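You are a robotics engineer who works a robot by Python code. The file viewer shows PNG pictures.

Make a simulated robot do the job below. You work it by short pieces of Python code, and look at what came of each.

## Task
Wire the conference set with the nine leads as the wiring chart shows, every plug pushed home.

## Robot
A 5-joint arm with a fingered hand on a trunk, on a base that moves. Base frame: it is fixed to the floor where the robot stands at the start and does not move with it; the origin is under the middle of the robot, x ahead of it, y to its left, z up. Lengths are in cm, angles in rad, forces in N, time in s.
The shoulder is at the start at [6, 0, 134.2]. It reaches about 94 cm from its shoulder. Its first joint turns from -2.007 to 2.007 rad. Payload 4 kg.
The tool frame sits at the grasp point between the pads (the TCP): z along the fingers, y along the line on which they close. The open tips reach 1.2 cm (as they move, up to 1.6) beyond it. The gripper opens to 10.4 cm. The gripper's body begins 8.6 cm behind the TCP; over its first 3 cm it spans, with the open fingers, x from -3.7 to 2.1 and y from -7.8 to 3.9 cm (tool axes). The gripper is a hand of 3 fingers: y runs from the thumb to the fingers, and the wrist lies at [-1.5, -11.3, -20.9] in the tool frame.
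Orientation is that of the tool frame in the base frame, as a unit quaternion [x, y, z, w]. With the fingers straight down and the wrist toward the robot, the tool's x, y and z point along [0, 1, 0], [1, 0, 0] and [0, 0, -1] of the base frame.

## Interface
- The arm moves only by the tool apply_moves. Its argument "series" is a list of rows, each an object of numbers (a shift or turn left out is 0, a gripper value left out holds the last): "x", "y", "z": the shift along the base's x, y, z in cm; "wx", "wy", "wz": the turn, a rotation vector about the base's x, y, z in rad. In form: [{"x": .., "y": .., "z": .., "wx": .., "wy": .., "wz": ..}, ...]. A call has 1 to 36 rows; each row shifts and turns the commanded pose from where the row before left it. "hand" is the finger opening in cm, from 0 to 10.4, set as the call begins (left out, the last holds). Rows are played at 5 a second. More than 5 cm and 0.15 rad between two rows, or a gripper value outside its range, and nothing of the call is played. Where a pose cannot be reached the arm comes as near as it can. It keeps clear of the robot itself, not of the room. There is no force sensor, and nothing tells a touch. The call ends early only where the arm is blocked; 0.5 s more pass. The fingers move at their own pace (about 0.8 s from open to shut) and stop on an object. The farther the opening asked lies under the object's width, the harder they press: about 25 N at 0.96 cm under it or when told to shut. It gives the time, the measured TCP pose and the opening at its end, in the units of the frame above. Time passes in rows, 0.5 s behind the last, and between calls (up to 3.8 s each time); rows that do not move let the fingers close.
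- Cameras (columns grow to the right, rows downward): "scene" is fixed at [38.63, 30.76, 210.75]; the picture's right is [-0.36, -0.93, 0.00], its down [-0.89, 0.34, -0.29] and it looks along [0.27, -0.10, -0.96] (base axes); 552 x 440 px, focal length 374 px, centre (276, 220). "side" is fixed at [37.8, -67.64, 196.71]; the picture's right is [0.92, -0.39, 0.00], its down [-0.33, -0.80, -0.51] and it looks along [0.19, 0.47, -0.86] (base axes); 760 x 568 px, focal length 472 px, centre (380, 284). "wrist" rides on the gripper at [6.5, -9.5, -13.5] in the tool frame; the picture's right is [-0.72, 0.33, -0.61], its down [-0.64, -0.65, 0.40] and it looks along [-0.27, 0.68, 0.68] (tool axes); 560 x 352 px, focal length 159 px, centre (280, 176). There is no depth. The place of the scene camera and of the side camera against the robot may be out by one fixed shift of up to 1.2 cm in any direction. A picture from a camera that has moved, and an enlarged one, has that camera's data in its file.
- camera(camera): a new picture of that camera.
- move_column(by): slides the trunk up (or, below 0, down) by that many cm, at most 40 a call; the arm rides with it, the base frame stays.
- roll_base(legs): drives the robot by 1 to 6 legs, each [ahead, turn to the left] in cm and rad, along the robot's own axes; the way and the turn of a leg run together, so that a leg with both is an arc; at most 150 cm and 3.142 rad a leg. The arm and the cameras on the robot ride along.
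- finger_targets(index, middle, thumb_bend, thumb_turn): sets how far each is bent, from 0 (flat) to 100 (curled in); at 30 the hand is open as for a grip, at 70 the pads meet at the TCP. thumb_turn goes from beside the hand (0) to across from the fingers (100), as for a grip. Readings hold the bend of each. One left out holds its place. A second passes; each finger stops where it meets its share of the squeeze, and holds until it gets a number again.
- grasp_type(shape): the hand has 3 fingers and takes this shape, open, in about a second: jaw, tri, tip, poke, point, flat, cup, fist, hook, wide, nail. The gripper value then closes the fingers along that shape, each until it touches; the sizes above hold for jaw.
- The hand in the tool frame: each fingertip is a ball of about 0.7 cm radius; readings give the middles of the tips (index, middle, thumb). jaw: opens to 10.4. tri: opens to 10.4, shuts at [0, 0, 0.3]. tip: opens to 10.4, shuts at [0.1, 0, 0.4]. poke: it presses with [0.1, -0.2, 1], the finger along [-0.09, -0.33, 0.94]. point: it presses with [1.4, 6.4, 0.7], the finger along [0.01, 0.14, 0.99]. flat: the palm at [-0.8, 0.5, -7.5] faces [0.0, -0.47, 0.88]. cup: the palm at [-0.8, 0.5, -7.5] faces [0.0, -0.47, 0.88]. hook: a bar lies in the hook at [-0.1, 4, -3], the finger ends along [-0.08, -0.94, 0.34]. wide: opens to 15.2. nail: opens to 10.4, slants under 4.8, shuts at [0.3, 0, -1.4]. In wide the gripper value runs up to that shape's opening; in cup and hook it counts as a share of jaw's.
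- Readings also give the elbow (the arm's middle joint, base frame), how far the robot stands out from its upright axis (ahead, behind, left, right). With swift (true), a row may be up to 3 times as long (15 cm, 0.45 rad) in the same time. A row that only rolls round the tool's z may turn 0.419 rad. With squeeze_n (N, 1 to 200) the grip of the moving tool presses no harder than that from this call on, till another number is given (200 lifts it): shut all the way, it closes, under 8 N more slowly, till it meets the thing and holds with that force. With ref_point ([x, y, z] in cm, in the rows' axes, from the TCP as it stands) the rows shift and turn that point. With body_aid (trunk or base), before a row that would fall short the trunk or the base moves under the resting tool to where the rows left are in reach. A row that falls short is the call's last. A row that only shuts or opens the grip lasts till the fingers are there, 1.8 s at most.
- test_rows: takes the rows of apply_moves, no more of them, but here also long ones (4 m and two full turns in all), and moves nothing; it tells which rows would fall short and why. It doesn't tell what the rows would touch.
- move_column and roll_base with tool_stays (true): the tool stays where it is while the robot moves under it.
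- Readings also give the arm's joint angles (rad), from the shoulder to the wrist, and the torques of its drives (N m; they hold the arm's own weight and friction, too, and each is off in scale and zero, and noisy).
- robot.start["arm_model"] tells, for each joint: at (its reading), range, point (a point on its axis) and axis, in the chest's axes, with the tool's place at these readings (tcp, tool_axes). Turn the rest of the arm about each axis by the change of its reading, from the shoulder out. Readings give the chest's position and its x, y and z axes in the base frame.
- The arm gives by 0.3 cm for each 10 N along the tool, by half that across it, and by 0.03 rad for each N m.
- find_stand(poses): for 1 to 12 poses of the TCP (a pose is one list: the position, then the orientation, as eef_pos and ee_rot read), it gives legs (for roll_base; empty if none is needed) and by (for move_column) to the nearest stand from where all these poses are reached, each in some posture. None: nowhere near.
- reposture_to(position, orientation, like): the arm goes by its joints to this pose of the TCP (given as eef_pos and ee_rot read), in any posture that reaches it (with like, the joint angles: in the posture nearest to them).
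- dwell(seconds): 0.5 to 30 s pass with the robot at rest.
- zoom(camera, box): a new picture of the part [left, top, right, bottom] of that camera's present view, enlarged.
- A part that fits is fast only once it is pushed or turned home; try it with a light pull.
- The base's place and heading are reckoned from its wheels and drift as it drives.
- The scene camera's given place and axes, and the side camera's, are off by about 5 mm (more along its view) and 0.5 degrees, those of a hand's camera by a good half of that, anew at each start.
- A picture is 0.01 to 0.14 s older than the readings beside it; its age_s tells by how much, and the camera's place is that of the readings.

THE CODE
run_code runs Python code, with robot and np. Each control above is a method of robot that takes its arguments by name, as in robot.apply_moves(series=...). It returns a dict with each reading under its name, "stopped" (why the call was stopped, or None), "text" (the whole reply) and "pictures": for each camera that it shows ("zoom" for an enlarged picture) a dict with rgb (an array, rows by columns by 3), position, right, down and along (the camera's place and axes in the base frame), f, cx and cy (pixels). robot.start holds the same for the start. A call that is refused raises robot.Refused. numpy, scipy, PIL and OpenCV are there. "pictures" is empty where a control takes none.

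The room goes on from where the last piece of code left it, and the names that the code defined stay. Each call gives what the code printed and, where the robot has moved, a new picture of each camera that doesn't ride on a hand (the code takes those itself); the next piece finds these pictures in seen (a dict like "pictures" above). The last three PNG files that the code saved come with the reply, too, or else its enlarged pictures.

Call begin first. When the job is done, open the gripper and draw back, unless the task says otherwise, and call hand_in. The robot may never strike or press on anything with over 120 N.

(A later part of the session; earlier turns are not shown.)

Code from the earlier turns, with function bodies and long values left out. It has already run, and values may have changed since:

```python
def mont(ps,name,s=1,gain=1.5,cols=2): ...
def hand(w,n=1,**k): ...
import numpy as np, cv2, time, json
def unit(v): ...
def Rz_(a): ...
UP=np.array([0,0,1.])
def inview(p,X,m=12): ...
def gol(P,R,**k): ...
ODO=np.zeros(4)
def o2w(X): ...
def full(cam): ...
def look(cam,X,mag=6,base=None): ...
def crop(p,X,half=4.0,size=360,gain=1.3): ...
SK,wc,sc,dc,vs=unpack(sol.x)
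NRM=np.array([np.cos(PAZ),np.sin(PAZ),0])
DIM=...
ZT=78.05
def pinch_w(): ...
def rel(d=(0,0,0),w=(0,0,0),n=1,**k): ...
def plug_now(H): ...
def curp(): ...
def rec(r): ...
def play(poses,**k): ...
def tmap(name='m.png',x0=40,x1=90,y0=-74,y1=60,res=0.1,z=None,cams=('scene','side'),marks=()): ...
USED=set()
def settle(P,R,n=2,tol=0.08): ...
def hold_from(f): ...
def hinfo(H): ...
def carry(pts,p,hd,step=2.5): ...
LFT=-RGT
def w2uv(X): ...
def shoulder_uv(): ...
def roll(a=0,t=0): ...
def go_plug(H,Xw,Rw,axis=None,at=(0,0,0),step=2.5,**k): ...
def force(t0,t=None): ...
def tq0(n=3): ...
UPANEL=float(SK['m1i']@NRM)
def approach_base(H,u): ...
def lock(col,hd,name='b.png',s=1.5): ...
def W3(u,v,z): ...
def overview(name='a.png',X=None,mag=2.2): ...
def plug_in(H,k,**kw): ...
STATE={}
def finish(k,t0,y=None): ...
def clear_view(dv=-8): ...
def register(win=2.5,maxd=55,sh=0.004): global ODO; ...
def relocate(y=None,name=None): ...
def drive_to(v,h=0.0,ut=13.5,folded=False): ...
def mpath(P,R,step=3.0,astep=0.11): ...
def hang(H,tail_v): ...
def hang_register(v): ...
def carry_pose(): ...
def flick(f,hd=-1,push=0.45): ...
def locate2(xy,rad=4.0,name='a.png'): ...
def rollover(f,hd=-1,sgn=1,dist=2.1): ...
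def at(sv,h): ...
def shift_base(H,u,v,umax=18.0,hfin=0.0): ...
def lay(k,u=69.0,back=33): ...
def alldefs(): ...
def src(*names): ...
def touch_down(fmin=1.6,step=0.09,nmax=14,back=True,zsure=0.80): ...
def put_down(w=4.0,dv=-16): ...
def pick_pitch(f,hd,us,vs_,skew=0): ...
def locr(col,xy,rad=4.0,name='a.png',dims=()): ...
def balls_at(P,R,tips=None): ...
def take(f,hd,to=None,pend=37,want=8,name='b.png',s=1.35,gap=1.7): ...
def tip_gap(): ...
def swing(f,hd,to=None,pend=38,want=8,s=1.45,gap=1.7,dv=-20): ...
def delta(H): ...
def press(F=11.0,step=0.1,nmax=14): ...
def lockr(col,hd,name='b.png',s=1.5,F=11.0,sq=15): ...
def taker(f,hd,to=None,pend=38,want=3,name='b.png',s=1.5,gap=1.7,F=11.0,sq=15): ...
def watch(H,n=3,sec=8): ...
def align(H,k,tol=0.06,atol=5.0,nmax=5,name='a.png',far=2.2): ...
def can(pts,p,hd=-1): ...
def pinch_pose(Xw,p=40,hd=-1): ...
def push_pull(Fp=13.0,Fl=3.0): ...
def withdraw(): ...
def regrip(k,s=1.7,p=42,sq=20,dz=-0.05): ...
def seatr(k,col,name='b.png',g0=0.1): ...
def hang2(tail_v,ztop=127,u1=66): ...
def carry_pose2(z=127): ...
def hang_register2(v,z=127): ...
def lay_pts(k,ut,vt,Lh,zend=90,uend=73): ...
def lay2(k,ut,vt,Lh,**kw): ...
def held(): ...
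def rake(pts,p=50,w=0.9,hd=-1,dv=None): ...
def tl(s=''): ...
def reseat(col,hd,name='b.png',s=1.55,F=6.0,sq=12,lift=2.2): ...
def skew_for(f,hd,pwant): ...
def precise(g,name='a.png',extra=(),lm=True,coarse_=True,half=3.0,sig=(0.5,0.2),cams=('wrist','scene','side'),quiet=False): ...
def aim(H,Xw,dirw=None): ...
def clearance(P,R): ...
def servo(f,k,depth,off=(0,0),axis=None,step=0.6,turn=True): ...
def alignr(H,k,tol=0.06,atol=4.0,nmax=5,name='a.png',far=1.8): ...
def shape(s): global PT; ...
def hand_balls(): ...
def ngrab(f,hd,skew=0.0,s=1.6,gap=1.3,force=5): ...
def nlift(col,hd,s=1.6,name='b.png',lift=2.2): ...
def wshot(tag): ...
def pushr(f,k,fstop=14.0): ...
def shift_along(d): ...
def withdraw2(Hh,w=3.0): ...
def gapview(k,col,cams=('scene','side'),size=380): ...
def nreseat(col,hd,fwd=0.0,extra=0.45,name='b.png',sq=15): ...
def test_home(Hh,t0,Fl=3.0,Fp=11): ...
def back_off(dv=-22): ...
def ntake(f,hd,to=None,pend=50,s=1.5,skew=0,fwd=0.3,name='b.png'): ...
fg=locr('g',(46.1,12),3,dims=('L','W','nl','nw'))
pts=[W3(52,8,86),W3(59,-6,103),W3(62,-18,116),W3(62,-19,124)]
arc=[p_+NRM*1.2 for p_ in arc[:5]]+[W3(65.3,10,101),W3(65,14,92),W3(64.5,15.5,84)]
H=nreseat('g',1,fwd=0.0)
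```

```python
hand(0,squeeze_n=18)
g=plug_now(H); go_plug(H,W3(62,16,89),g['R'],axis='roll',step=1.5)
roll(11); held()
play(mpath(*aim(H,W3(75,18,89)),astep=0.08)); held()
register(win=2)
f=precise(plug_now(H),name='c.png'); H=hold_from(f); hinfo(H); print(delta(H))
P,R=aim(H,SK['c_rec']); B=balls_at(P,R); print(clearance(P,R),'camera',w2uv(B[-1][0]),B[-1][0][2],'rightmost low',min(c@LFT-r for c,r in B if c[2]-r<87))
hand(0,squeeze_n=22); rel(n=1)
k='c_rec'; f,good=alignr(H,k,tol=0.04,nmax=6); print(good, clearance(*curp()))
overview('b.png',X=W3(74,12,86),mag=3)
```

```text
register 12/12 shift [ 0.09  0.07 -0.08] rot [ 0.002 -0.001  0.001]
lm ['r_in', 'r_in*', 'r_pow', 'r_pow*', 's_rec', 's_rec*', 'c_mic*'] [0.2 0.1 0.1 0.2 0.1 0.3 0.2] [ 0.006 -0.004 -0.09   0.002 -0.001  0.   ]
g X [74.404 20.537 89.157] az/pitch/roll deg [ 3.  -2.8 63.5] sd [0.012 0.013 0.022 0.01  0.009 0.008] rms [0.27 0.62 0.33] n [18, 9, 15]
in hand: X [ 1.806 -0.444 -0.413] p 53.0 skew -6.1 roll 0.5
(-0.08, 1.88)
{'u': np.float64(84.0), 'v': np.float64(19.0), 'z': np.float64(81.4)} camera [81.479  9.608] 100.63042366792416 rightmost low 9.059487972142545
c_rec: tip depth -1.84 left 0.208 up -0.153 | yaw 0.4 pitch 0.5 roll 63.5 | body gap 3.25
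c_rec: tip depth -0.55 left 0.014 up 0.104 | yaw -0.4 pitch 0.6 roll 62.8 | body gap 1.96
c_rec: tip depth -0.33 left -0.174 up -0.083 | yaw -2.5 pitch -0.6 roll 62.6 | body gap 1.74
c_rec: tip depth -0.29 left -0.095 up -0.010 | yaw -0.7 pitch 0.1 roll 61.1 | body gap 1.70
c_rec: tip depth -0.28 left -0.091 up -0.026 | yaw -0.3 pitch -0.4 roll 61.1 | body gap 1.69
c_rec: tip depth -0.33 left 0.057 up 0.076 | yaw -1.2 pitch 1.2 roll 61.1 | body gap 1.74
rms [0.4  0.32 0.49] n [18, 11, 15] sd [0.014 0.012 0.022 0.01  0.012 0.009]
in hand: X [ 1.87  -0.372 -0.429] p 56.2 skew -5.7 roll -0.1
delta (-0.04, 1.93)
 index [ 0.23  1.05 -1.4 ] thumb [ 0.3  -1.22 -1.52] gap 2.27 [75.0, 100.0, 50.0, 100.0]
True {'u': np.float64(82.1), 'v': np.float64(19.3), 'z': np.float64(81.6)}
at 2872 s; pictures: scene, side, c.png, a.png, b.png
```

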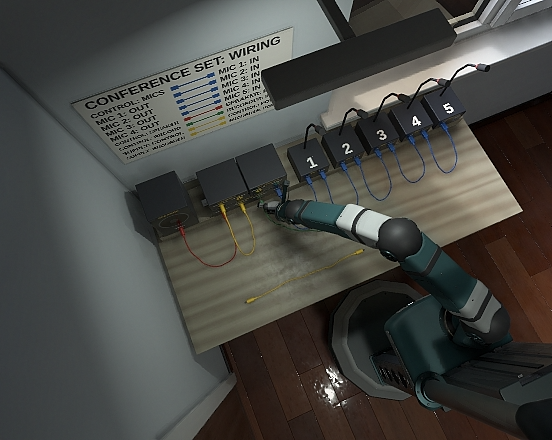

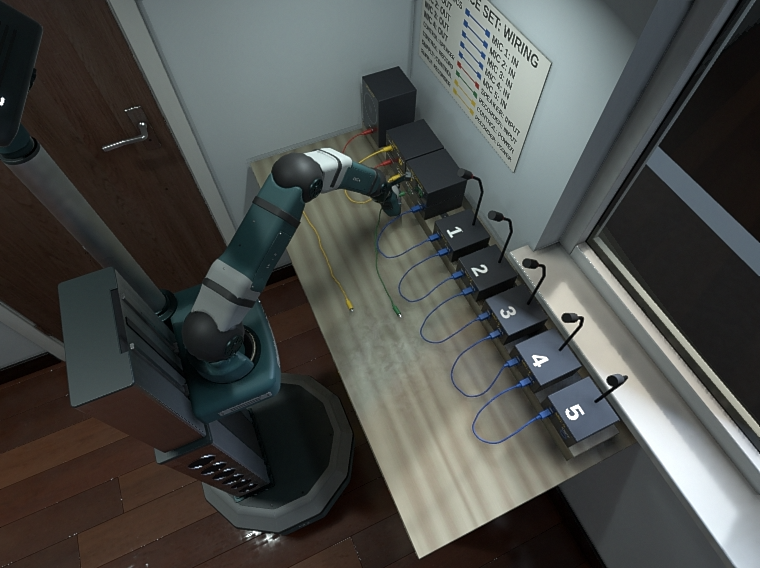

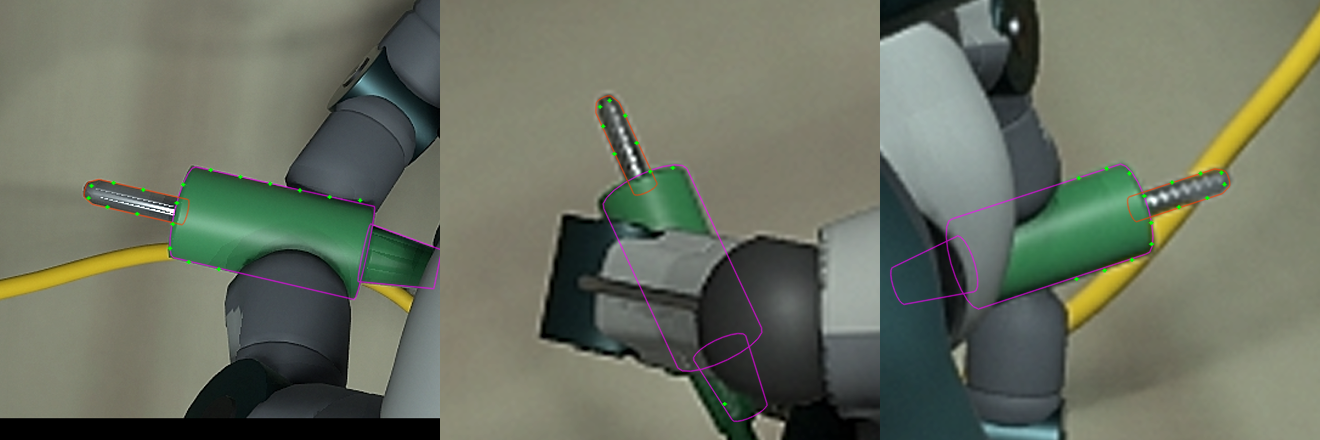

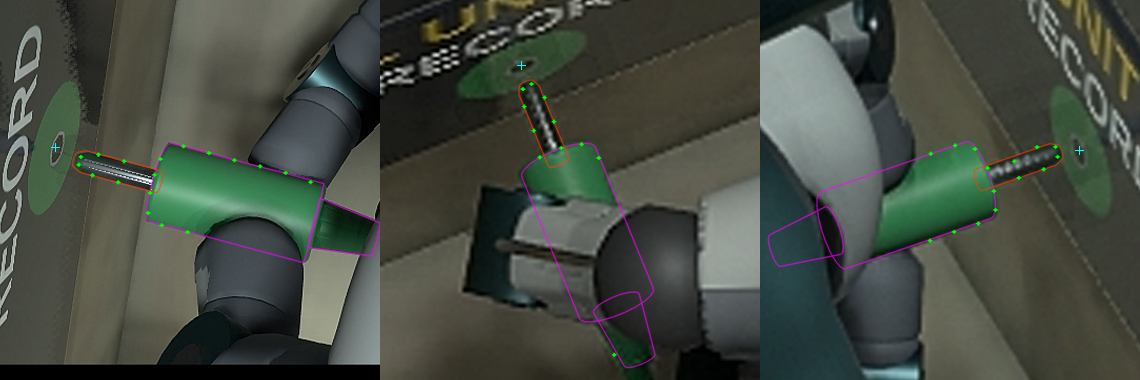

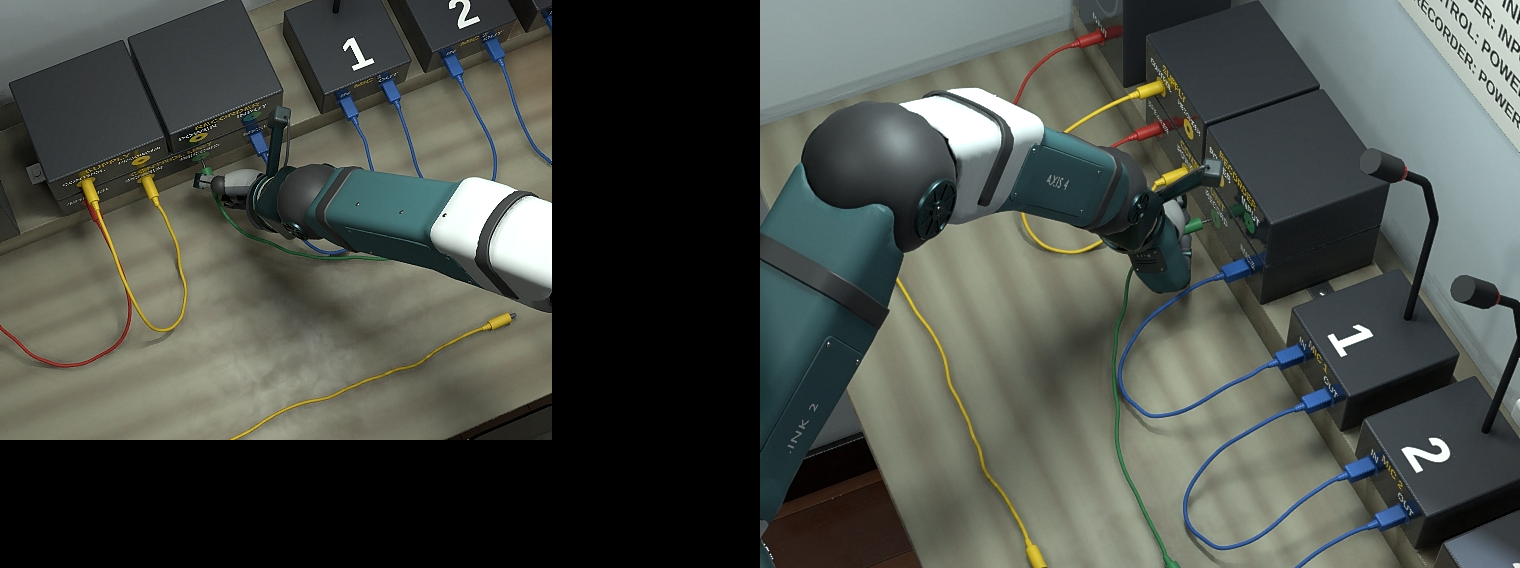

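```python
ok,t0=pushr(f,k)
Xp=SK[k]-NRM*1; mont([crop(look(c,Xp,6),Xp,3.0,450,1.8) for c in ('wrist','scene','side')],'b.png',1,1,3)
```

```text
c_rec: tip depth -0.33 left 0.057 up 0.076 | yaw -1.2 pitch 1.2 roll 61.1 | body gap 1.74
gap 1.74: 0.15>0.05 F(1 -0 -0) | 0.30>0.43 F(0 -0 -0) | 0.45>0.45 F(0 1 -1) | 0.60>0.50 F(1 0 -0) | 0.75>0.65 F(2 0 1) | 0.90>0.83 F(4 -0 2) | 1.20>1.24 F(5 0 3) | 1.35>1.28 F(8 0 3) | 1.50>1.36 F(10 2 3) | 1.65>1.82 F(9 2 3) | 1.80>1.72 F(8 3 2) | 1.95>1.75 F(12 4 0) HOME
 index [ 0.26  0.89 -1.47] thumb [ 0.18 -1.23 -1.62] gap 2.13 [75.0, 100.0, 50.0, 100.0]
at 2879 s; pictures: scene, side, b.png
```

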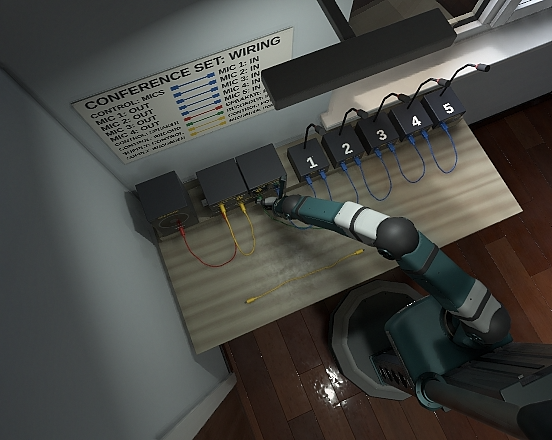

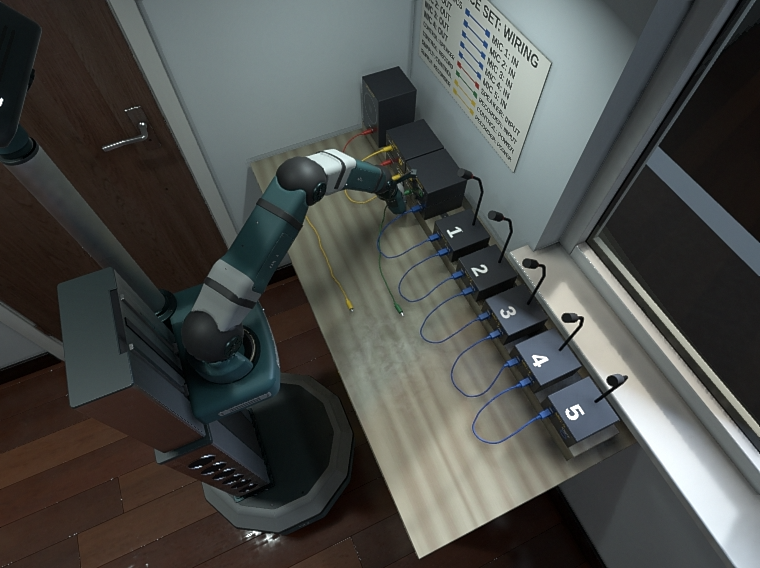

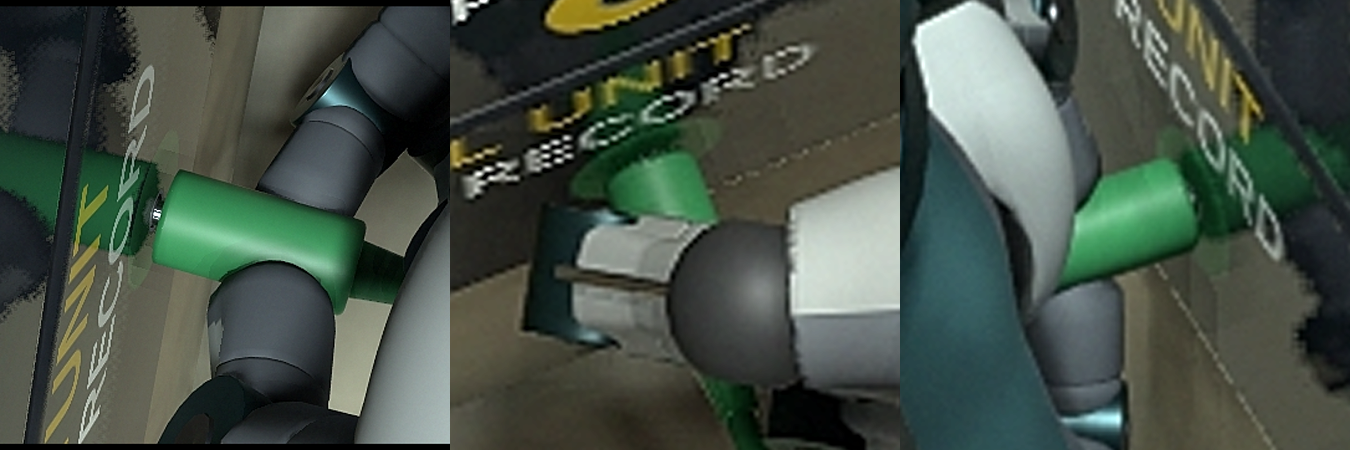

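```python
code='''
def push_more(Hh,t0,Fmax=18,nmax=7,name='b.png'):
    P,R=curp(); Pw=o2w(P); Rw=Rz_(ODO[3])@R
    STATE.update(Hh=Hh,X=Pw+Rw@Hh['X'],a=Rw@Hh['R'][:,0]); p0=pinch_w(); log=[]
    for i in range(nmax):
        shift_along(0.12); F=force(t0); log.append('%.2f F(%.0f %.0f %.0f)'%((pinch_w()-p0)@NRM,*F))
        if F[0]>Fmax: break
    print(' | '.join(log)); tl()
    Xp=SK[STATE['k']]-NRM*1; mont([crop(look(c,Xp,6),Xp,3.0,450,1.8) for c in ('wrist','scene','side')],name,1,1,3)
'''
open('lib57.py','w').write(code); exec(code)
Hh=hold_from(f); push_more(Hh,t0)
```

```text
0.02 F(14 4 0) | 0.35 F(17 3 0) | 0.37 F(14 2 0) | 0.32 F(18 2 -1) | 0.47 F(20 2 -2)
 index [ 0.42  0.96 -1.52] thumb [ 0.01 -1.05 -1.69] gap 2.06 [75.0, 100.0, 50.0, 100.0]
at 2882 s; pictures: scene, side, b.png
```

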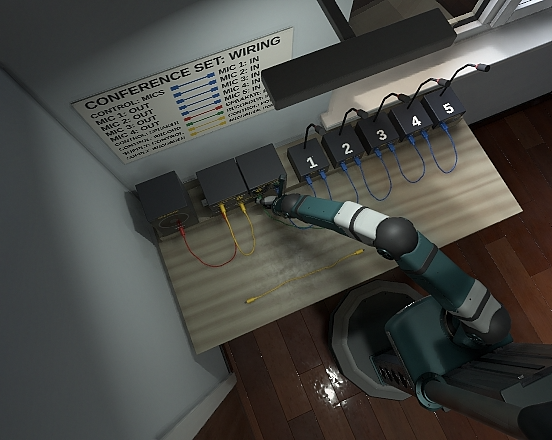

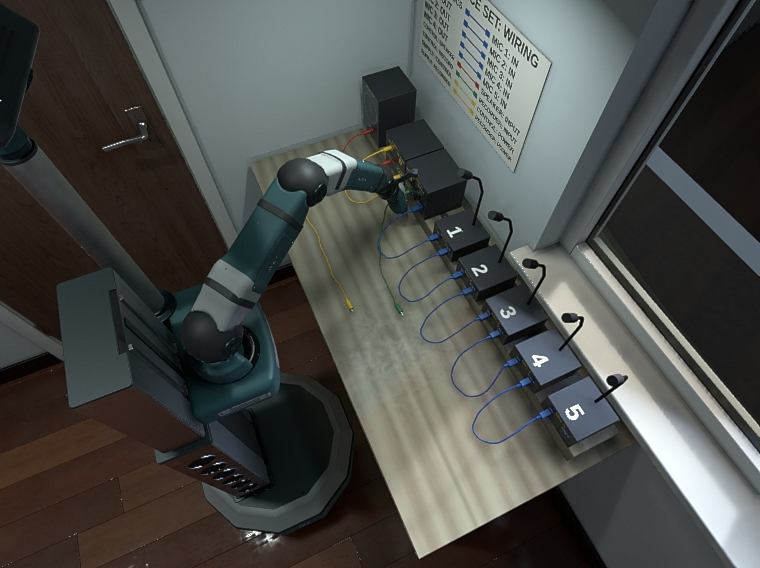

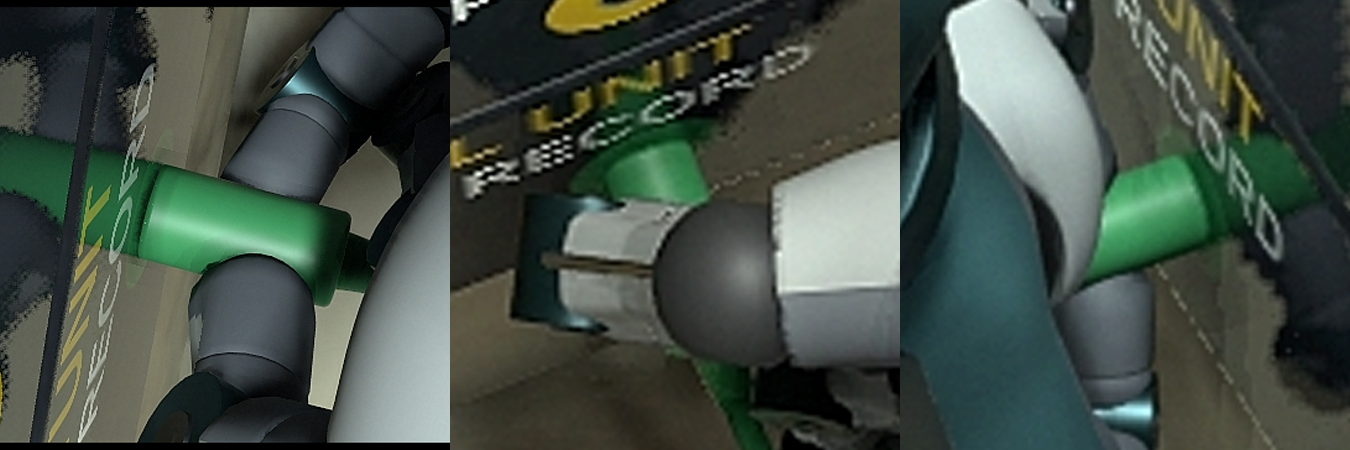

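```python
code='''
def withdraw3(Hh,w=2.3,dn=2.2,up=6):
    hand(w,squeeze_n=5); rel(n=1); P,R=curp(); a=R@Hh['R'][:,0]; z=R[:,2]; n=unit(z-a*(z@a)); N=Rz_(-ODO[3])@NRM
    gol(P-n*dn-N*0.5,R,step=0.7); P,R=curp(); gol(P+UP*up-N*1.0,R,step=1.0)
'''
open('lib58.py','w').write(code); exec(code)
test_home(Hh,t0,Fp=11); withdraw3(Hh); USED.add(k); back_off(25)
ims=gapview('c_rec','g'); mont(ims,'b.png',1,1,4)
tmap('m.png',x0=42,x1=92,y0=-35,y1=58,res=0.08,cams=('side',))
```

```text
pull 0.01 F17 -0.05 F12 -0.17 F7 -0.33 F-2 -0.37 F-6 | press -0.42 F-8 -0.42 F-6 -0.40 F-3 -0.33 F1 -0.22 F5 -0.14 F10 -0.07 F15 F15
 index [ 0.49  1.06 -1.49] thumb [ 0.   -1.02 -1.69] gap 2.15 [75.0, 100.0, 50.0, 100.0]
c_rec gap [(0.13, 0.72), (0.15, 0.8)]
at 2899 s; pictures: scene, side, b.png, m.png
```

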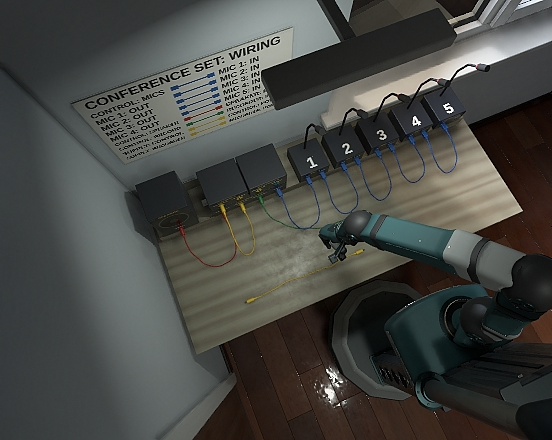

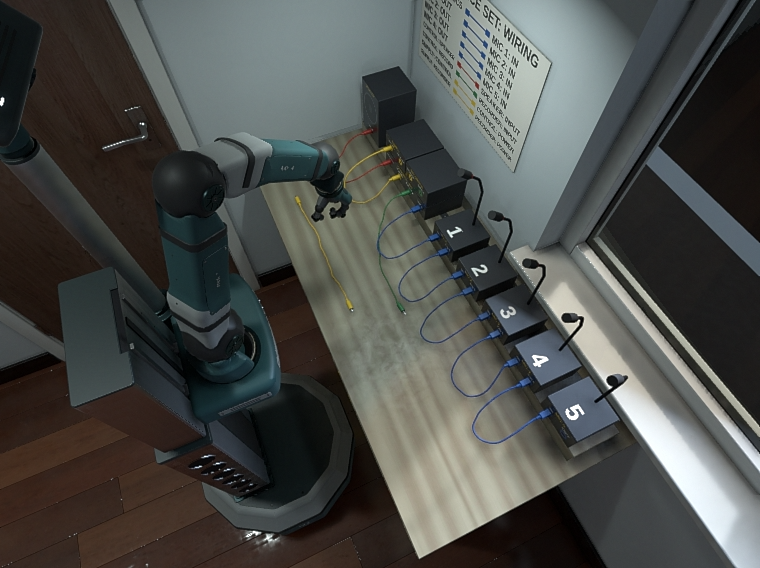

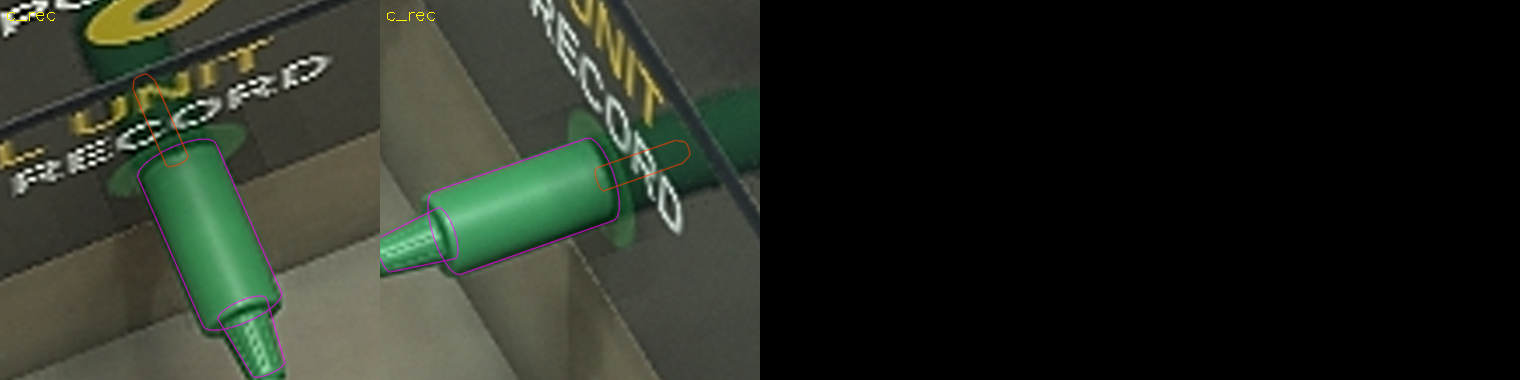

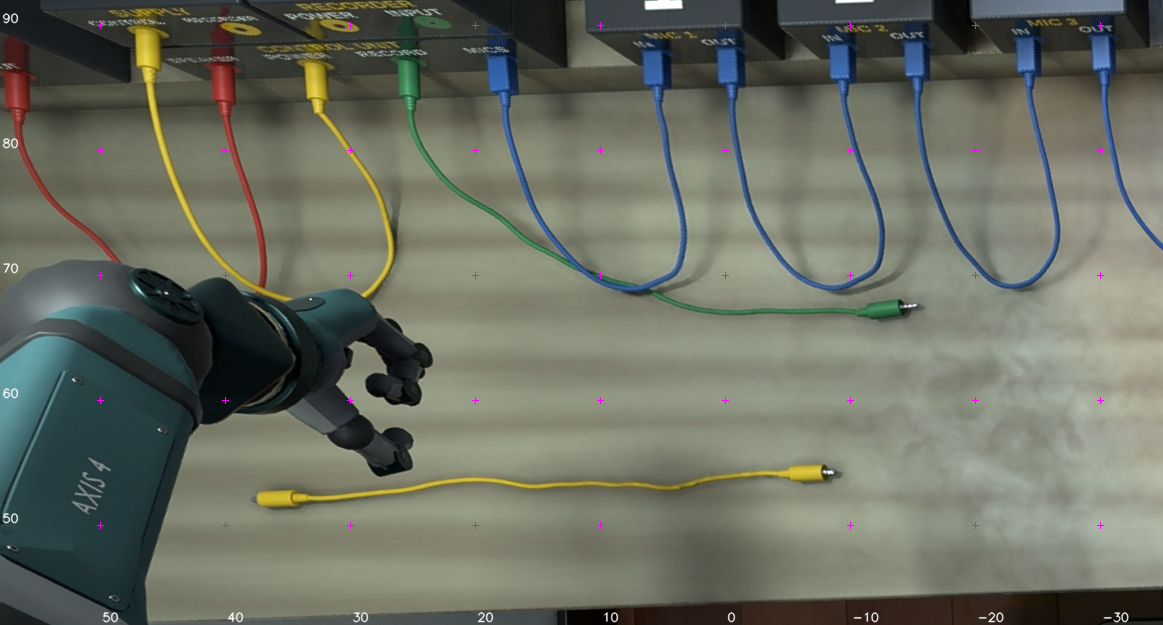

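```python
HG=dict(Hh)
def peek(v,z=96.5,back=1.0):
    P,R=aim(HG,W3(UPANEL-back-7,v,z+2)); play(mpath(P,R)); P,R=aim(HG,W3(UPANEL-back,v,z)); print(clearance(P,R)); gol(P,R,step=1.0); rel(n=1)
def joints(keys,name='a.png',half=1.7,size=370):
    w=full('wrist'); ims=[]
    for k_ in keys:
        X=SK[k_]-NRM*0.4
        if not inview(w,X): print(k_,'not in view'); continue
        im=crop(look('wrist',X,6,w),X,half,size,1.9); cv2.putText(im['rgb'],k_,(5,20),0,0.6,(255,255,0),1); ims.append(im)
    mont(ims,name,1,1,4); print('camera',w2uv(w['position']),w['position'][2])
peek(19)
joints(['c_rec','c_pow','c_mic','s_ctl'])
```

```text
{'u': np.float64(83.1), 'v': np.float64(21.4), 'z': np.float64(92.0)}
camera [80.983 12.185] 111.04910767743756
at 2907 s; pictures: scene, side, a.png
```

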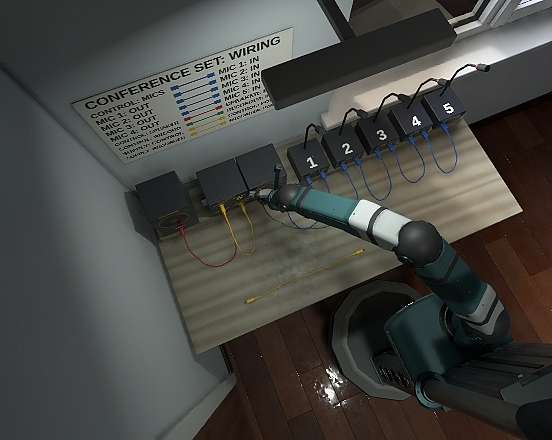

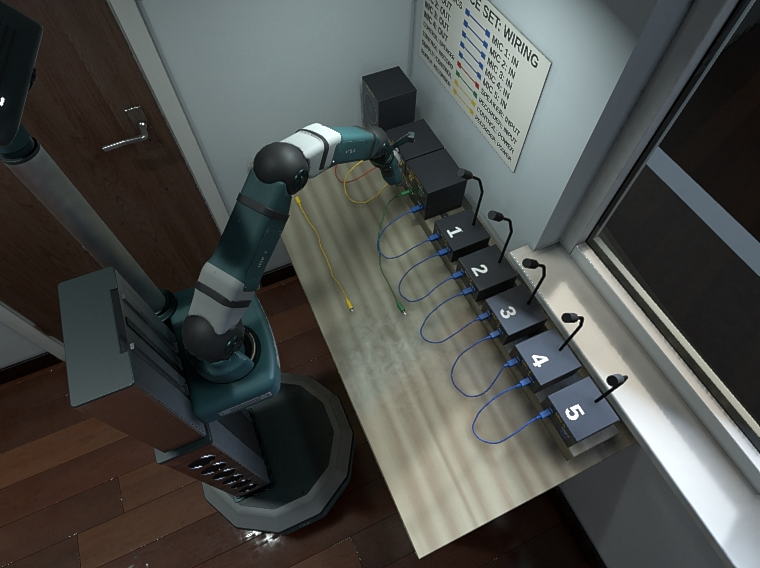

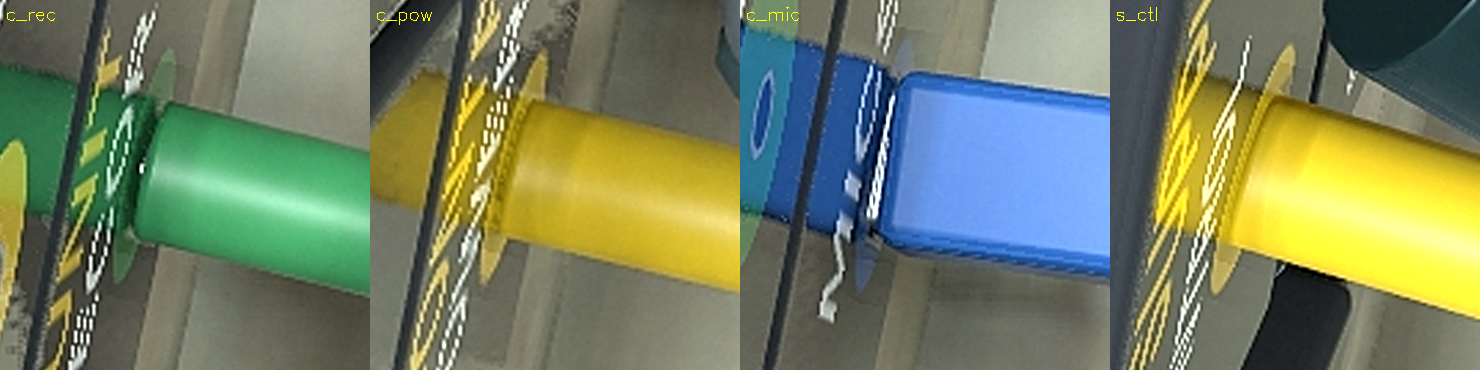

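```python
code='''
def regrip2(Hh,k,w=2.3,dn=2.2,up=6,sq=22,g0=0.1):
    hand(w,squeeze_n=200); P,R=aim(Hh,SK[k]-NRM*g0); a=R@Hh['R'][:,0]; z=R[:,2]; n=unit(z-a*(z@a)); N=Rz_(-ODO[3])@NRM
    gol(P-n*dn-N*1.5+UP*up,R,step=1.0); gol(P-n*dn-N*0.5,R,step=1.0); gol(P,R,step=0.6); settle(P,R,1)
    hand(0,squeeze_n=5); rel(n=2); hand(0,squeeze_n=sq); rel(n=2); tl('regrip'); STATE['k']=k
def ease_off(t0,Fend=2.5):
    log=[]
    for i in range(10):
        F=force(t0); log.append('%.0f'%F[0])
        if F[0]<Fend+2: break
        shift_along(-0.1 if F[0]>10 else -0.05)
    print('ease',*log)
'''
open('lib59.py','w').write(code); exec(code)
regrip2(HG,'c_rec'); t0=tq0()
push_more(HG,t0,Fmax=19,nmax=10,name='b.png')
ease_off(t0,4); withdraw3(HG)
P,R=aim(HG,W3(UPANEL-1,19,96.5)); gol(P,R,step=1.0); rel(n=1)
joints(['c_rec','c_pow','c_mic','s_ctl'])
```

```text
regrip index [ 0.42  0.89 -1.43] thumb [ 0.23 -1.28 -1.59] gap 2.18 [75.0, 100.0, 50.0, 100.0]
0.01 F(0 -2 2) | 0.12 F(7 -1 -0) | 0.28 F(9 -2 -0) | 0.29 F(14 0 -1) | 0.51 F(18 0 2) | 0.73 F(21 1 2)
 index [ 0.38  0.92 -1.48] thumb [-0.16 -1.27 -1.67] gap 2.26 [75.0, 100.0, 50.0, 100.0]
ease 21 18 13 10 7 2
camera [80.992 12.201] 110.7986973886891
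at 2930 s; pictures: scene, side, b.png, a.png
```

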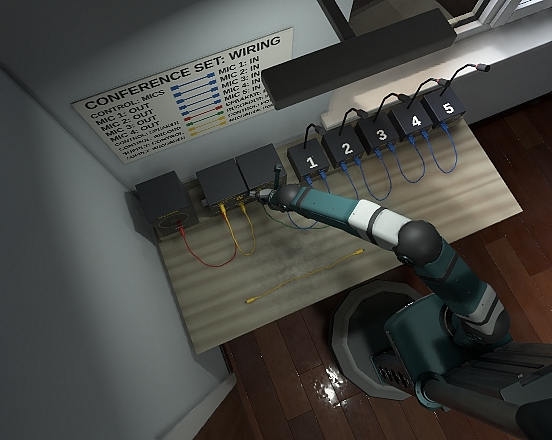

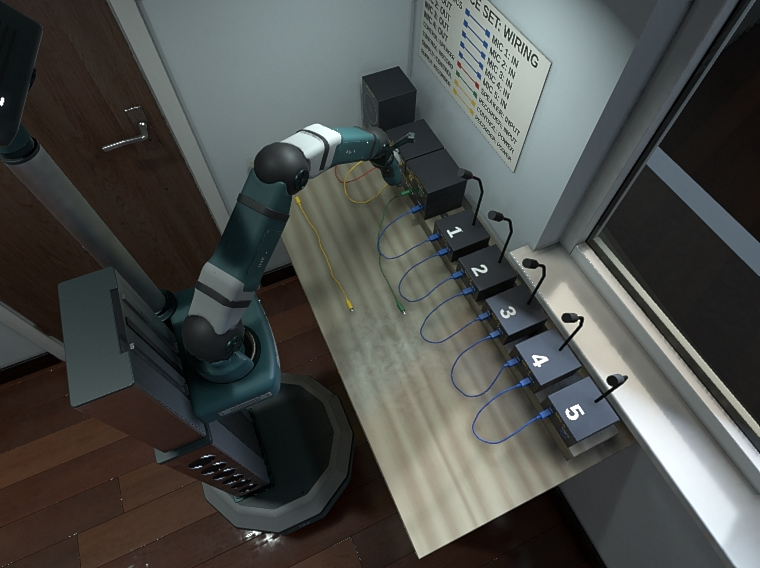

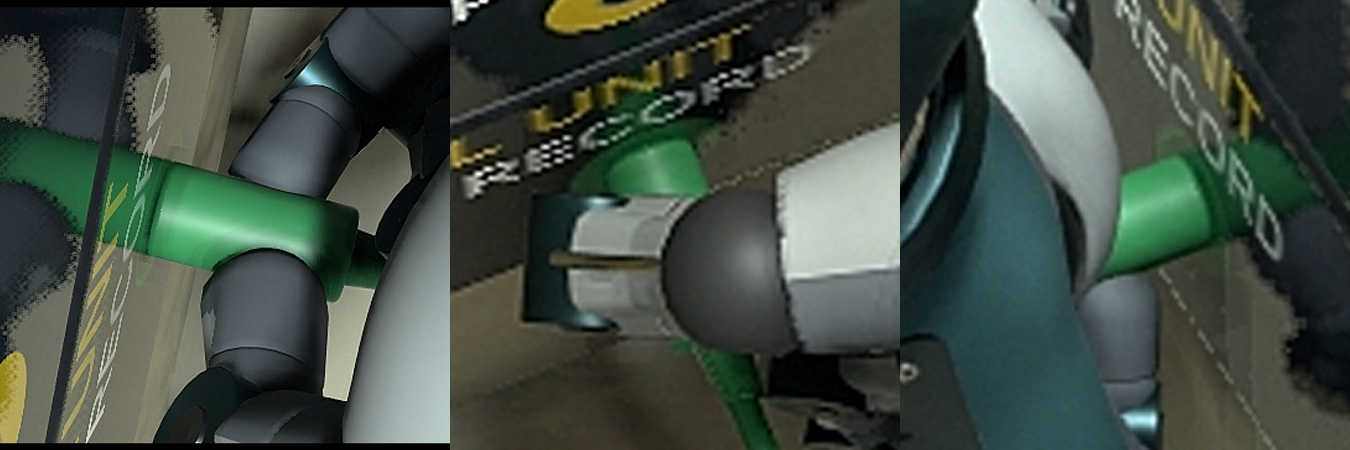

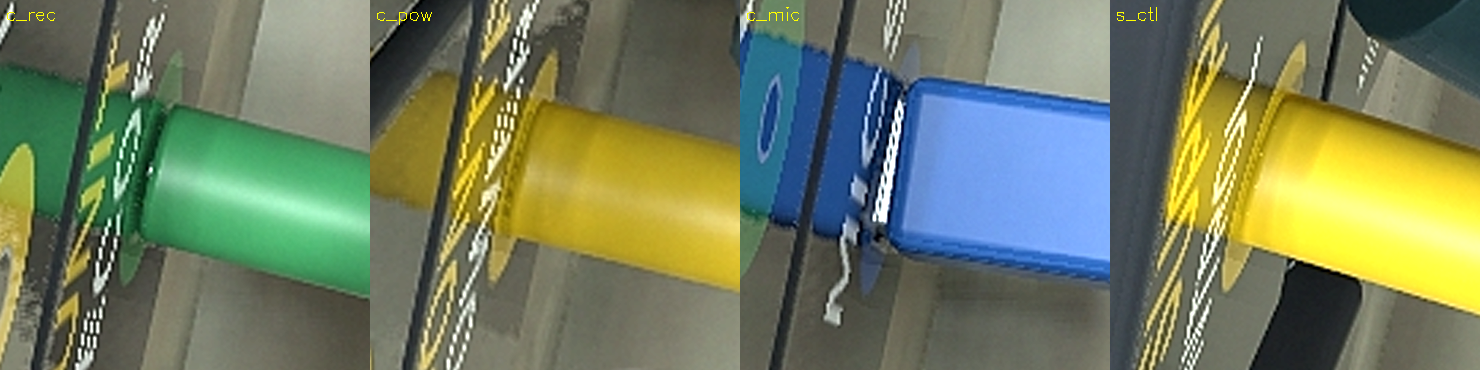

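```python
back_off(25); shape('tip'); roll(-7); relocate(-10); clear_view(32)
fg=locr('g',(67.2,-12.6),3,name='c.png'); print(pick_pitch(fg,-1,*shoulder_uv()))
Xs=swing(fg,-1,to=(62,-6),want=0,gap=1.2,s=1.3,pend=60,dv=32)
tmap('m.png',x0=42,x1=92,y0=-30,y1=45,res=0.08,cams=('side',))
fg=locr('g',Xs[:2],6); print(pick_pitch(fg,-1,*shoulder_uv()))
```

```text
1 0.99 [-0.   0.1]; 2 0.99 [-0.   0.1]; 3 0.94 [-0.1  0.1]; 4 0.99 [-0.1  0.1]; coarse -0.003
register 12/12 shift [-0.04 -0.06 -0.02] rot [0.002 0.    0.003]
(array([  9.269, -20.048]), np.float64(-0.013010185780446992)) [ 15.269 -20.126]
found [ 67.25 -13.   -84.     0.86]
g X [ 67.411 -14.169  78.688] az/pitch/roll deg [-82.   -0.3  -0. ] sd [0.011 0.011 0.023 0.01  0.015 0.005] rms [0.07 0.1 ] n [999, 1566]
g X [ 67.424 -14.173  78.668] az/pitch/roll deg [-82.3   0.5  -0. ] sd [0.012 0.011 0.044 0.01  0.028 0.007] rms [0.14 0.25] n [25, 23]
(np.float64(89.8450959199858), np.float64(89.88326952741092))
skew 0.0
p 88.6 q [-0.082  0.715  0.     2.088  0.    -0.307 -0.04 ]
wrist sees it shifted by [0.047 0.005 0.009] n [5046] rms [0.04]
touch 1.16:0.0 0.98:0.2 0.92:0.2 0.81:0.2 0.80:-0.2 0.78:3.1
t 2968.0 pos [66.76, -13.25, 79.29] w 0.46 bend [66.0, 97.0, 68.0, 100.0] tips [[0.14, 1.06, 0.44], [-0.96, -0.29, -5.29], [-0.02, -1.1, 0.34]] stop None
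pivot [ 88.697 -82.269] [ 59.997 -38.266] [62.102 -5.974 78.919]
t 2971.6 pos [61.6, -6.19, 79.29] w 0.3 bend [65.0, 99.0, 69.0, 100.0] tips [[0.17, 1.05, 0.46], [-0.89, -0.32, -5.59], [-0.04, -1.14, 0.24]] stop None
found [ 62.15  -6.27 -78.     0.89]
g X [62.477 -7.455 78.686] az/pitch/roll deg [-76.4  -0.4   0. ] sd [0.011 0.011 0.023 0.01  0.014 0.005] rms [0.08 0.1 ] n [1035, 1505]
g X [62.486 -7.456 78.651] az/pitch/roll deg [-76.7   0.4  -0.2] sd [0.011 0.012 0.041 0.01  0.024 0.006] rms [0.36 0.29] n [24, 24]
(np.float64(93.01565870167275), np.float64(92.27518991190045))
at 2981 s; pictures: scene, side, c.png, m.png, a.png
```

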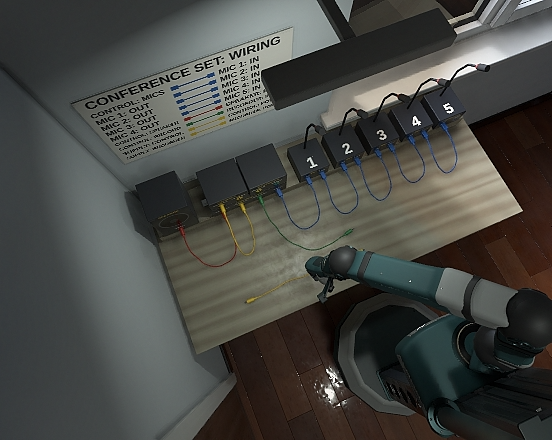

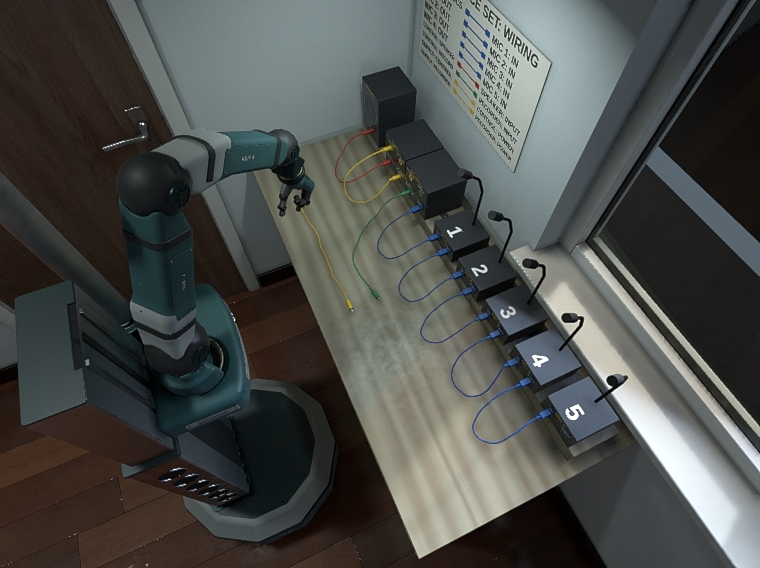

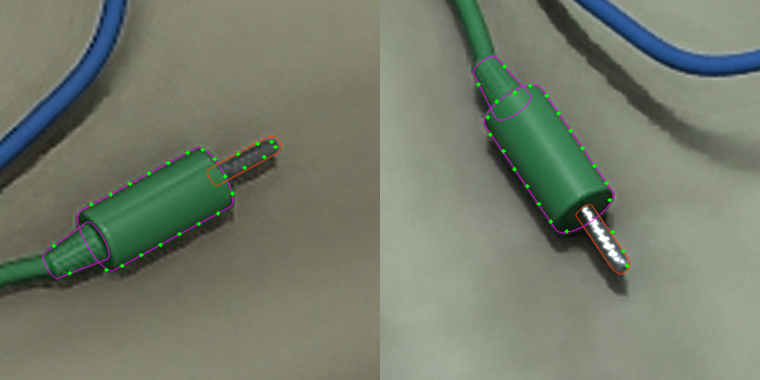

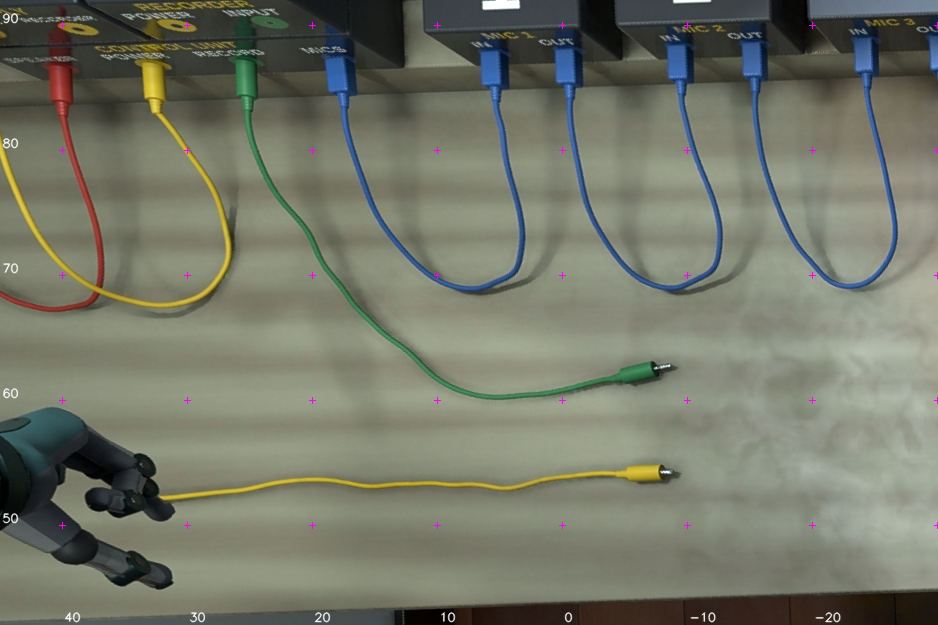

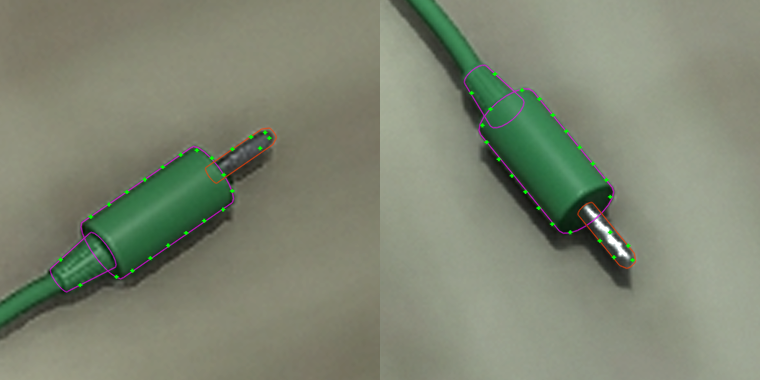

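```python
DEFS=alldefs()
for n in ['ntake','alignr','pushr','push_more','test_home','ease_off','withdraw2','withdraw3','aim','go_plug','precise','hold_from','delta','hinfo']:
    print(src(n)); print()
print(fg)
```

```text
y([ 38.448, -67.613, 196.613]), 'right': array([ 0.925, -0.381, -0.001]), 'down': array([-0.329, -0.797, -0.506]), 'along': array([ 0.192,  0.468, -0.862]), 'f': 2828.7, 'cx': 394.1, 'cy': 202.1, 'age_s': 0.056, 'rgb': array([[[106, 112,  96],
        [107, 112,  96],
        [107, 110,  95],
        ...,
        [ 44,  83, 142],
        [ 46,  85, 144],
        [ 48,  86, 145]],

       [[106, 110,  95],
        [107, 112,  97],
        [107, 112,  97],
        ...,
        [ 49,  88, 147],
        [ 47,  86, 145],
        [ 49,  87, 146]],

       [[108, 112,  97],
        [107, 111,  96],
        [108, 112,  97],
        ...,
        [ 48,  87, 146],
        [ 48,  87, 146],
        [ 48,  87, 146]],

       ...,

       [[ 42,  28,  21],
        [ 42,  29,  21],
        [ 43,  29,  22],
        ...,
        [115, 114, 103],
        [117, 115, 104],
        [119, 118, 107]],

       [[ 44,  29,  23],
        [ 42,  28,  21],
        [ 41,  28,  20],
        ...,
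        [115, 113, 103],
        [114, 113, 102],
        [117, 116, 104]],

       [[ 44,  29,  23],
        [ 42,  28,  21],
        [ 42,  28,  21],
        ...,
        [114, 113, 102],
        [115, 113, 101],
        [119, 117, 105]]], shape=(568, 760, 3), dtype=uint8), 'cam': 'side'}], 'OB': [[(0, np.int32(10), np.int32(30), np.float64(0.08333333333333333), array([277.998, 229.601]), array([0.569, 0.822]), np.float64(0.4125957528662537)), (0, np.int32(10), np.int32(30), np.float64(0.25), array([272.281, 232.979]), array([0.569, 0.822]), np.float64(0.41379885064166044)), (0, np.int32(10), np.int32(30), np.float64(0.4166666666666667), array([266.801, 236.698]), array([0.569, 0.822]), np.float64(0.4140940098306129)), (0, np.int32(10), np.int32(30), np.float64(0.5833333333333334), array([261.356, 240.47 ]), array([0.569, 0.822]), np.float64(0.40925440880810254)), (0, np.int32(10), np.int32(30), np.float64(0.75), array([255.971, 244.326]), array([0.569, 0.822]), np.float64(0.4118109862329801)), (0, np.int32(10), np.int32(30), np.float64(0.9166666666666666), array([250.547, 248.126]), array([0.569, 0.822]), np.float64(0.4210194908730357)), (0, np.int32(30), np.int32(33), np.float64(0.5), array([245.697, 249.954]), array([-0.28,  0.96]), np.float64(0.41207461442870774)), (0, np.int32(20), np.int32(0), np.float64(0.08333333333333333), array([237.955, 231.768]), array([-0.568, -0.823]), np.float64(0.37981404450449446)), (0, np.int32(20), np.int32(0), np.float64(0.25), array([243.448, 228.092]), array([-0.568, -0.823]), np.float64(0.38182407045251054)), (0, np.int32(20), np.int32(0), np.float64(0.4166666666666667), array([248.867, 224.309]), array([-0.568, -0.823]), np.float64(0.3813552127120076)), (0, np.int32(20), np.int32(0), np.float64(0.5833333333333334), array([254.293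, 220.535]), array([-0.568, -0.823]), np.float64(0.3797626622482353)), (0, np.int32(20), np.int32(0), np.float64(0.75), array([259.713, 216.754]), array([-0.568, -0.823]), np.float64(0.3804036783560878)), (0, np.int32(20), np.int32(0), np.float64(0.9166666666666666), array([265.159, 213.009]), array([-0.568, -0.823]), np.float64(0.3775279405384598)), (0, np.int32(0), np.int32(3), np.float64(0.5), array([270.038, 211.66 ]), array([ 0.242, -0.97 ]), np.float64(0.3806077099798179)), (0, np.int32(3), np.int32(5), np.float64(0.5), array([274.568, 214.077]), array([ 0.718, -0.696]), np.float64(0.38388599205151946)), (0, np.int32(5), np.int32(7), np.float64(0.5), array([278.188, 219.107]), array([ 0.849, -0.528]), np.float64(0.38573301517160274)), (0, np.int32(7), np.int32(9), np.float64(0.5), array([280.748, 223.976]), array([ 0.962, -0.272]), np.float64(0.3832249535490548)), (1, np.int32(20), np.int32(0), np.float64(0.25), array([228.819, 244.749]), array([-0.674, -0.738]), np.float64(0.5659493481716639)), (1, np.int32(10), np.int32(30), np.float64(0.75), array([234.754, 252.48 ]), array([0.454, 0.891]), np.float64(0.5918318227967581)), (2, np.int32(0), np.int32(20), np.float64(0.5), array([280.81 , 211.347]), array([-0.568, -0.823]), np.float64(0.3770513390940577)), (2, np.int32(0), np.int32(20), np.float64(0.8333333333333334), array([286.43 , 207.628]), array([-0.568, -0.823]), np.float64(0.3699933594274596)), (2, np.int32(20), np.int32(44), np.float64(0.5), array([290.721, 206.293]), array([ 0.074, -0.997]), np.float64(0.3693157639448348)), (2, np.int32(44), np.int32(30), np.float64(0.5), array([291.973, 207.988]), array([ 0.999, -0.048]), np.float64(0.37626682915815096)), (2, np.int32(30), np.int32(10), np.float64(0.16666666666666666), array([289.196, 211.058]), array([0.569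, 0.823]), np.float64(0.4508416069440046))], [(0, np.int32(11), np.int32(31), np.float64(0.08333333333333333), array([368.253, 288.828]), array([-0.777,  0.629]), np.float64(0.5527990918879099)), (0, np.int32(11), np.int32(31), np.float64(0.25), array([363.008, 282.628]), array([-0.777,  0.629]), np.float64(0.4949613940338268)), (0, np.int32(11), np.int32(31), np.float64(0.4166666666666667), array([357.908, 276.31 ]), array([-0.777,  0.629]), np.float64(0.48824797676053877)), (0, np.int32(11), np.int32(31), np.float64(0.5833333333333334), array([352.672, 270.103]), array([-0.777,  0.629]), np.float64(0.4964049196237944)), (0, np.int32(11), np.int32(31), np.float64(0.75), array([347.606, 263.758]), array([-0.777,  0.629]), np.float64(0.5121386196427046)), (0, np.int32(11), np.int32(31), np.float64(0.9166666666666666), array([342.873, 257.144]), array([-0.777,  0.629]), np.float64(0.4502791512796137)), (0, np.int32(31), np.int32(28), np.float64(0.5), array([341.245, 250.641]), array([-0.976, -0.216]), np.float64(0.46314079887933113)), (0, np.int32(28), np.int32(26), np.float64(0.5), array([344.404, 244.339]), array([-0.727, -0.687]), np.float64(0.6471586319747108)), (0, np.int32(24), np.int32(22), np.float64(0.5), array([356.557, 237.011]), array([-0.19 , -0.982]), np.float64(0.41473120054271057)), (0, np.int32(21), np.int32(1), np.float64(0.08333333333333333), array([363.314, 240.415]), array([ 0.774, -0.633]), np.float64(0.4141283998812173)), (0, np.int32(21), np.int32(1), np.float64(0.25), array([368.496, 246.664]), array([ 0.774, -0.633]), np.float64(0.4151343448034162)), (0, np.int32(21), np.int32(1), np.float64(0.4166666666666667), array([373.681, 252.911]), array([ 0.774, -0.633]), np.float64(0.41613304733335627)), (0, np.int32(21), np.int32(1), np.float64(0.5833333333333334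), array([378.839, 259.18 ]), array([ 0.774, -0.633]), np.float64(0.41739920440064904)), (0, np.int32(21), np.int32(1), np.float64(0.75), array([383.998, 265.447]), array([ 0.774, -0.633]), np.float64(0.41574994814541866)), (0, np.int32(21), np.int32(1), np.float64(0.9166666666666666), array([389.179, 271.698]), array([ 0.774, -0.633]), np.float64(0.413888840235339)), (0, np.int32(1), np.int32(18), np.float64(0.5), array([390.726, 278.266]), array([0.97 , 0.243]), np.float64(0.4084347114379757)), (0, np.int32(14), np.int32(12), np.float64(0.5), array([375.253, 292.011]), array([0.212, 0.977]), np.float64(0.5686003564178285)), (1, np.int32(11), np.int32(31), np.float64(0.75), array([337.076, 238.16 ]), array([-0.857,  0.515]), np.float64(0.6565006638370714)), (1, np.int32(21), np.int32(1), np.float64(0.25), array([346.086, 230.767]), array([ 0.679, -0.734]), np.float64(0.6183716413118916)), (2, np.int32(1), np.int32(21), np.float64(0.5), array([390.695, 291.989]), array([ 0.775, -0.631]), np.float64(0.39333549170605236)), (2, np.int32(1), np.int32(21), np.float64(0.8333333333333334), array([397.676, 297.144]), array([ 0.775, -0.631]), np.float64(0.4147807291607388)), (2, np.int32(21), np.int32(57), np.float64(0.5), array([399.33 , 302.741]), array([0.998, 0.056]), np.float64(0.4163492911486722)), (2, np.int32(31), np.int32(11), np.float64(0.16666666666666666), array([392.136, 301.682]), array([-0.776,  0.631]), np.float64(0.45679038899610136)), (2, np.int32(31), np.int32(11), np.float64(0.5), array([386.67 , 295.294]), array([-0.776,  0.631]), np.float64(0.4308065545757932))]]}
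at 2981 s; pictures: none, as the robot has not moved
```

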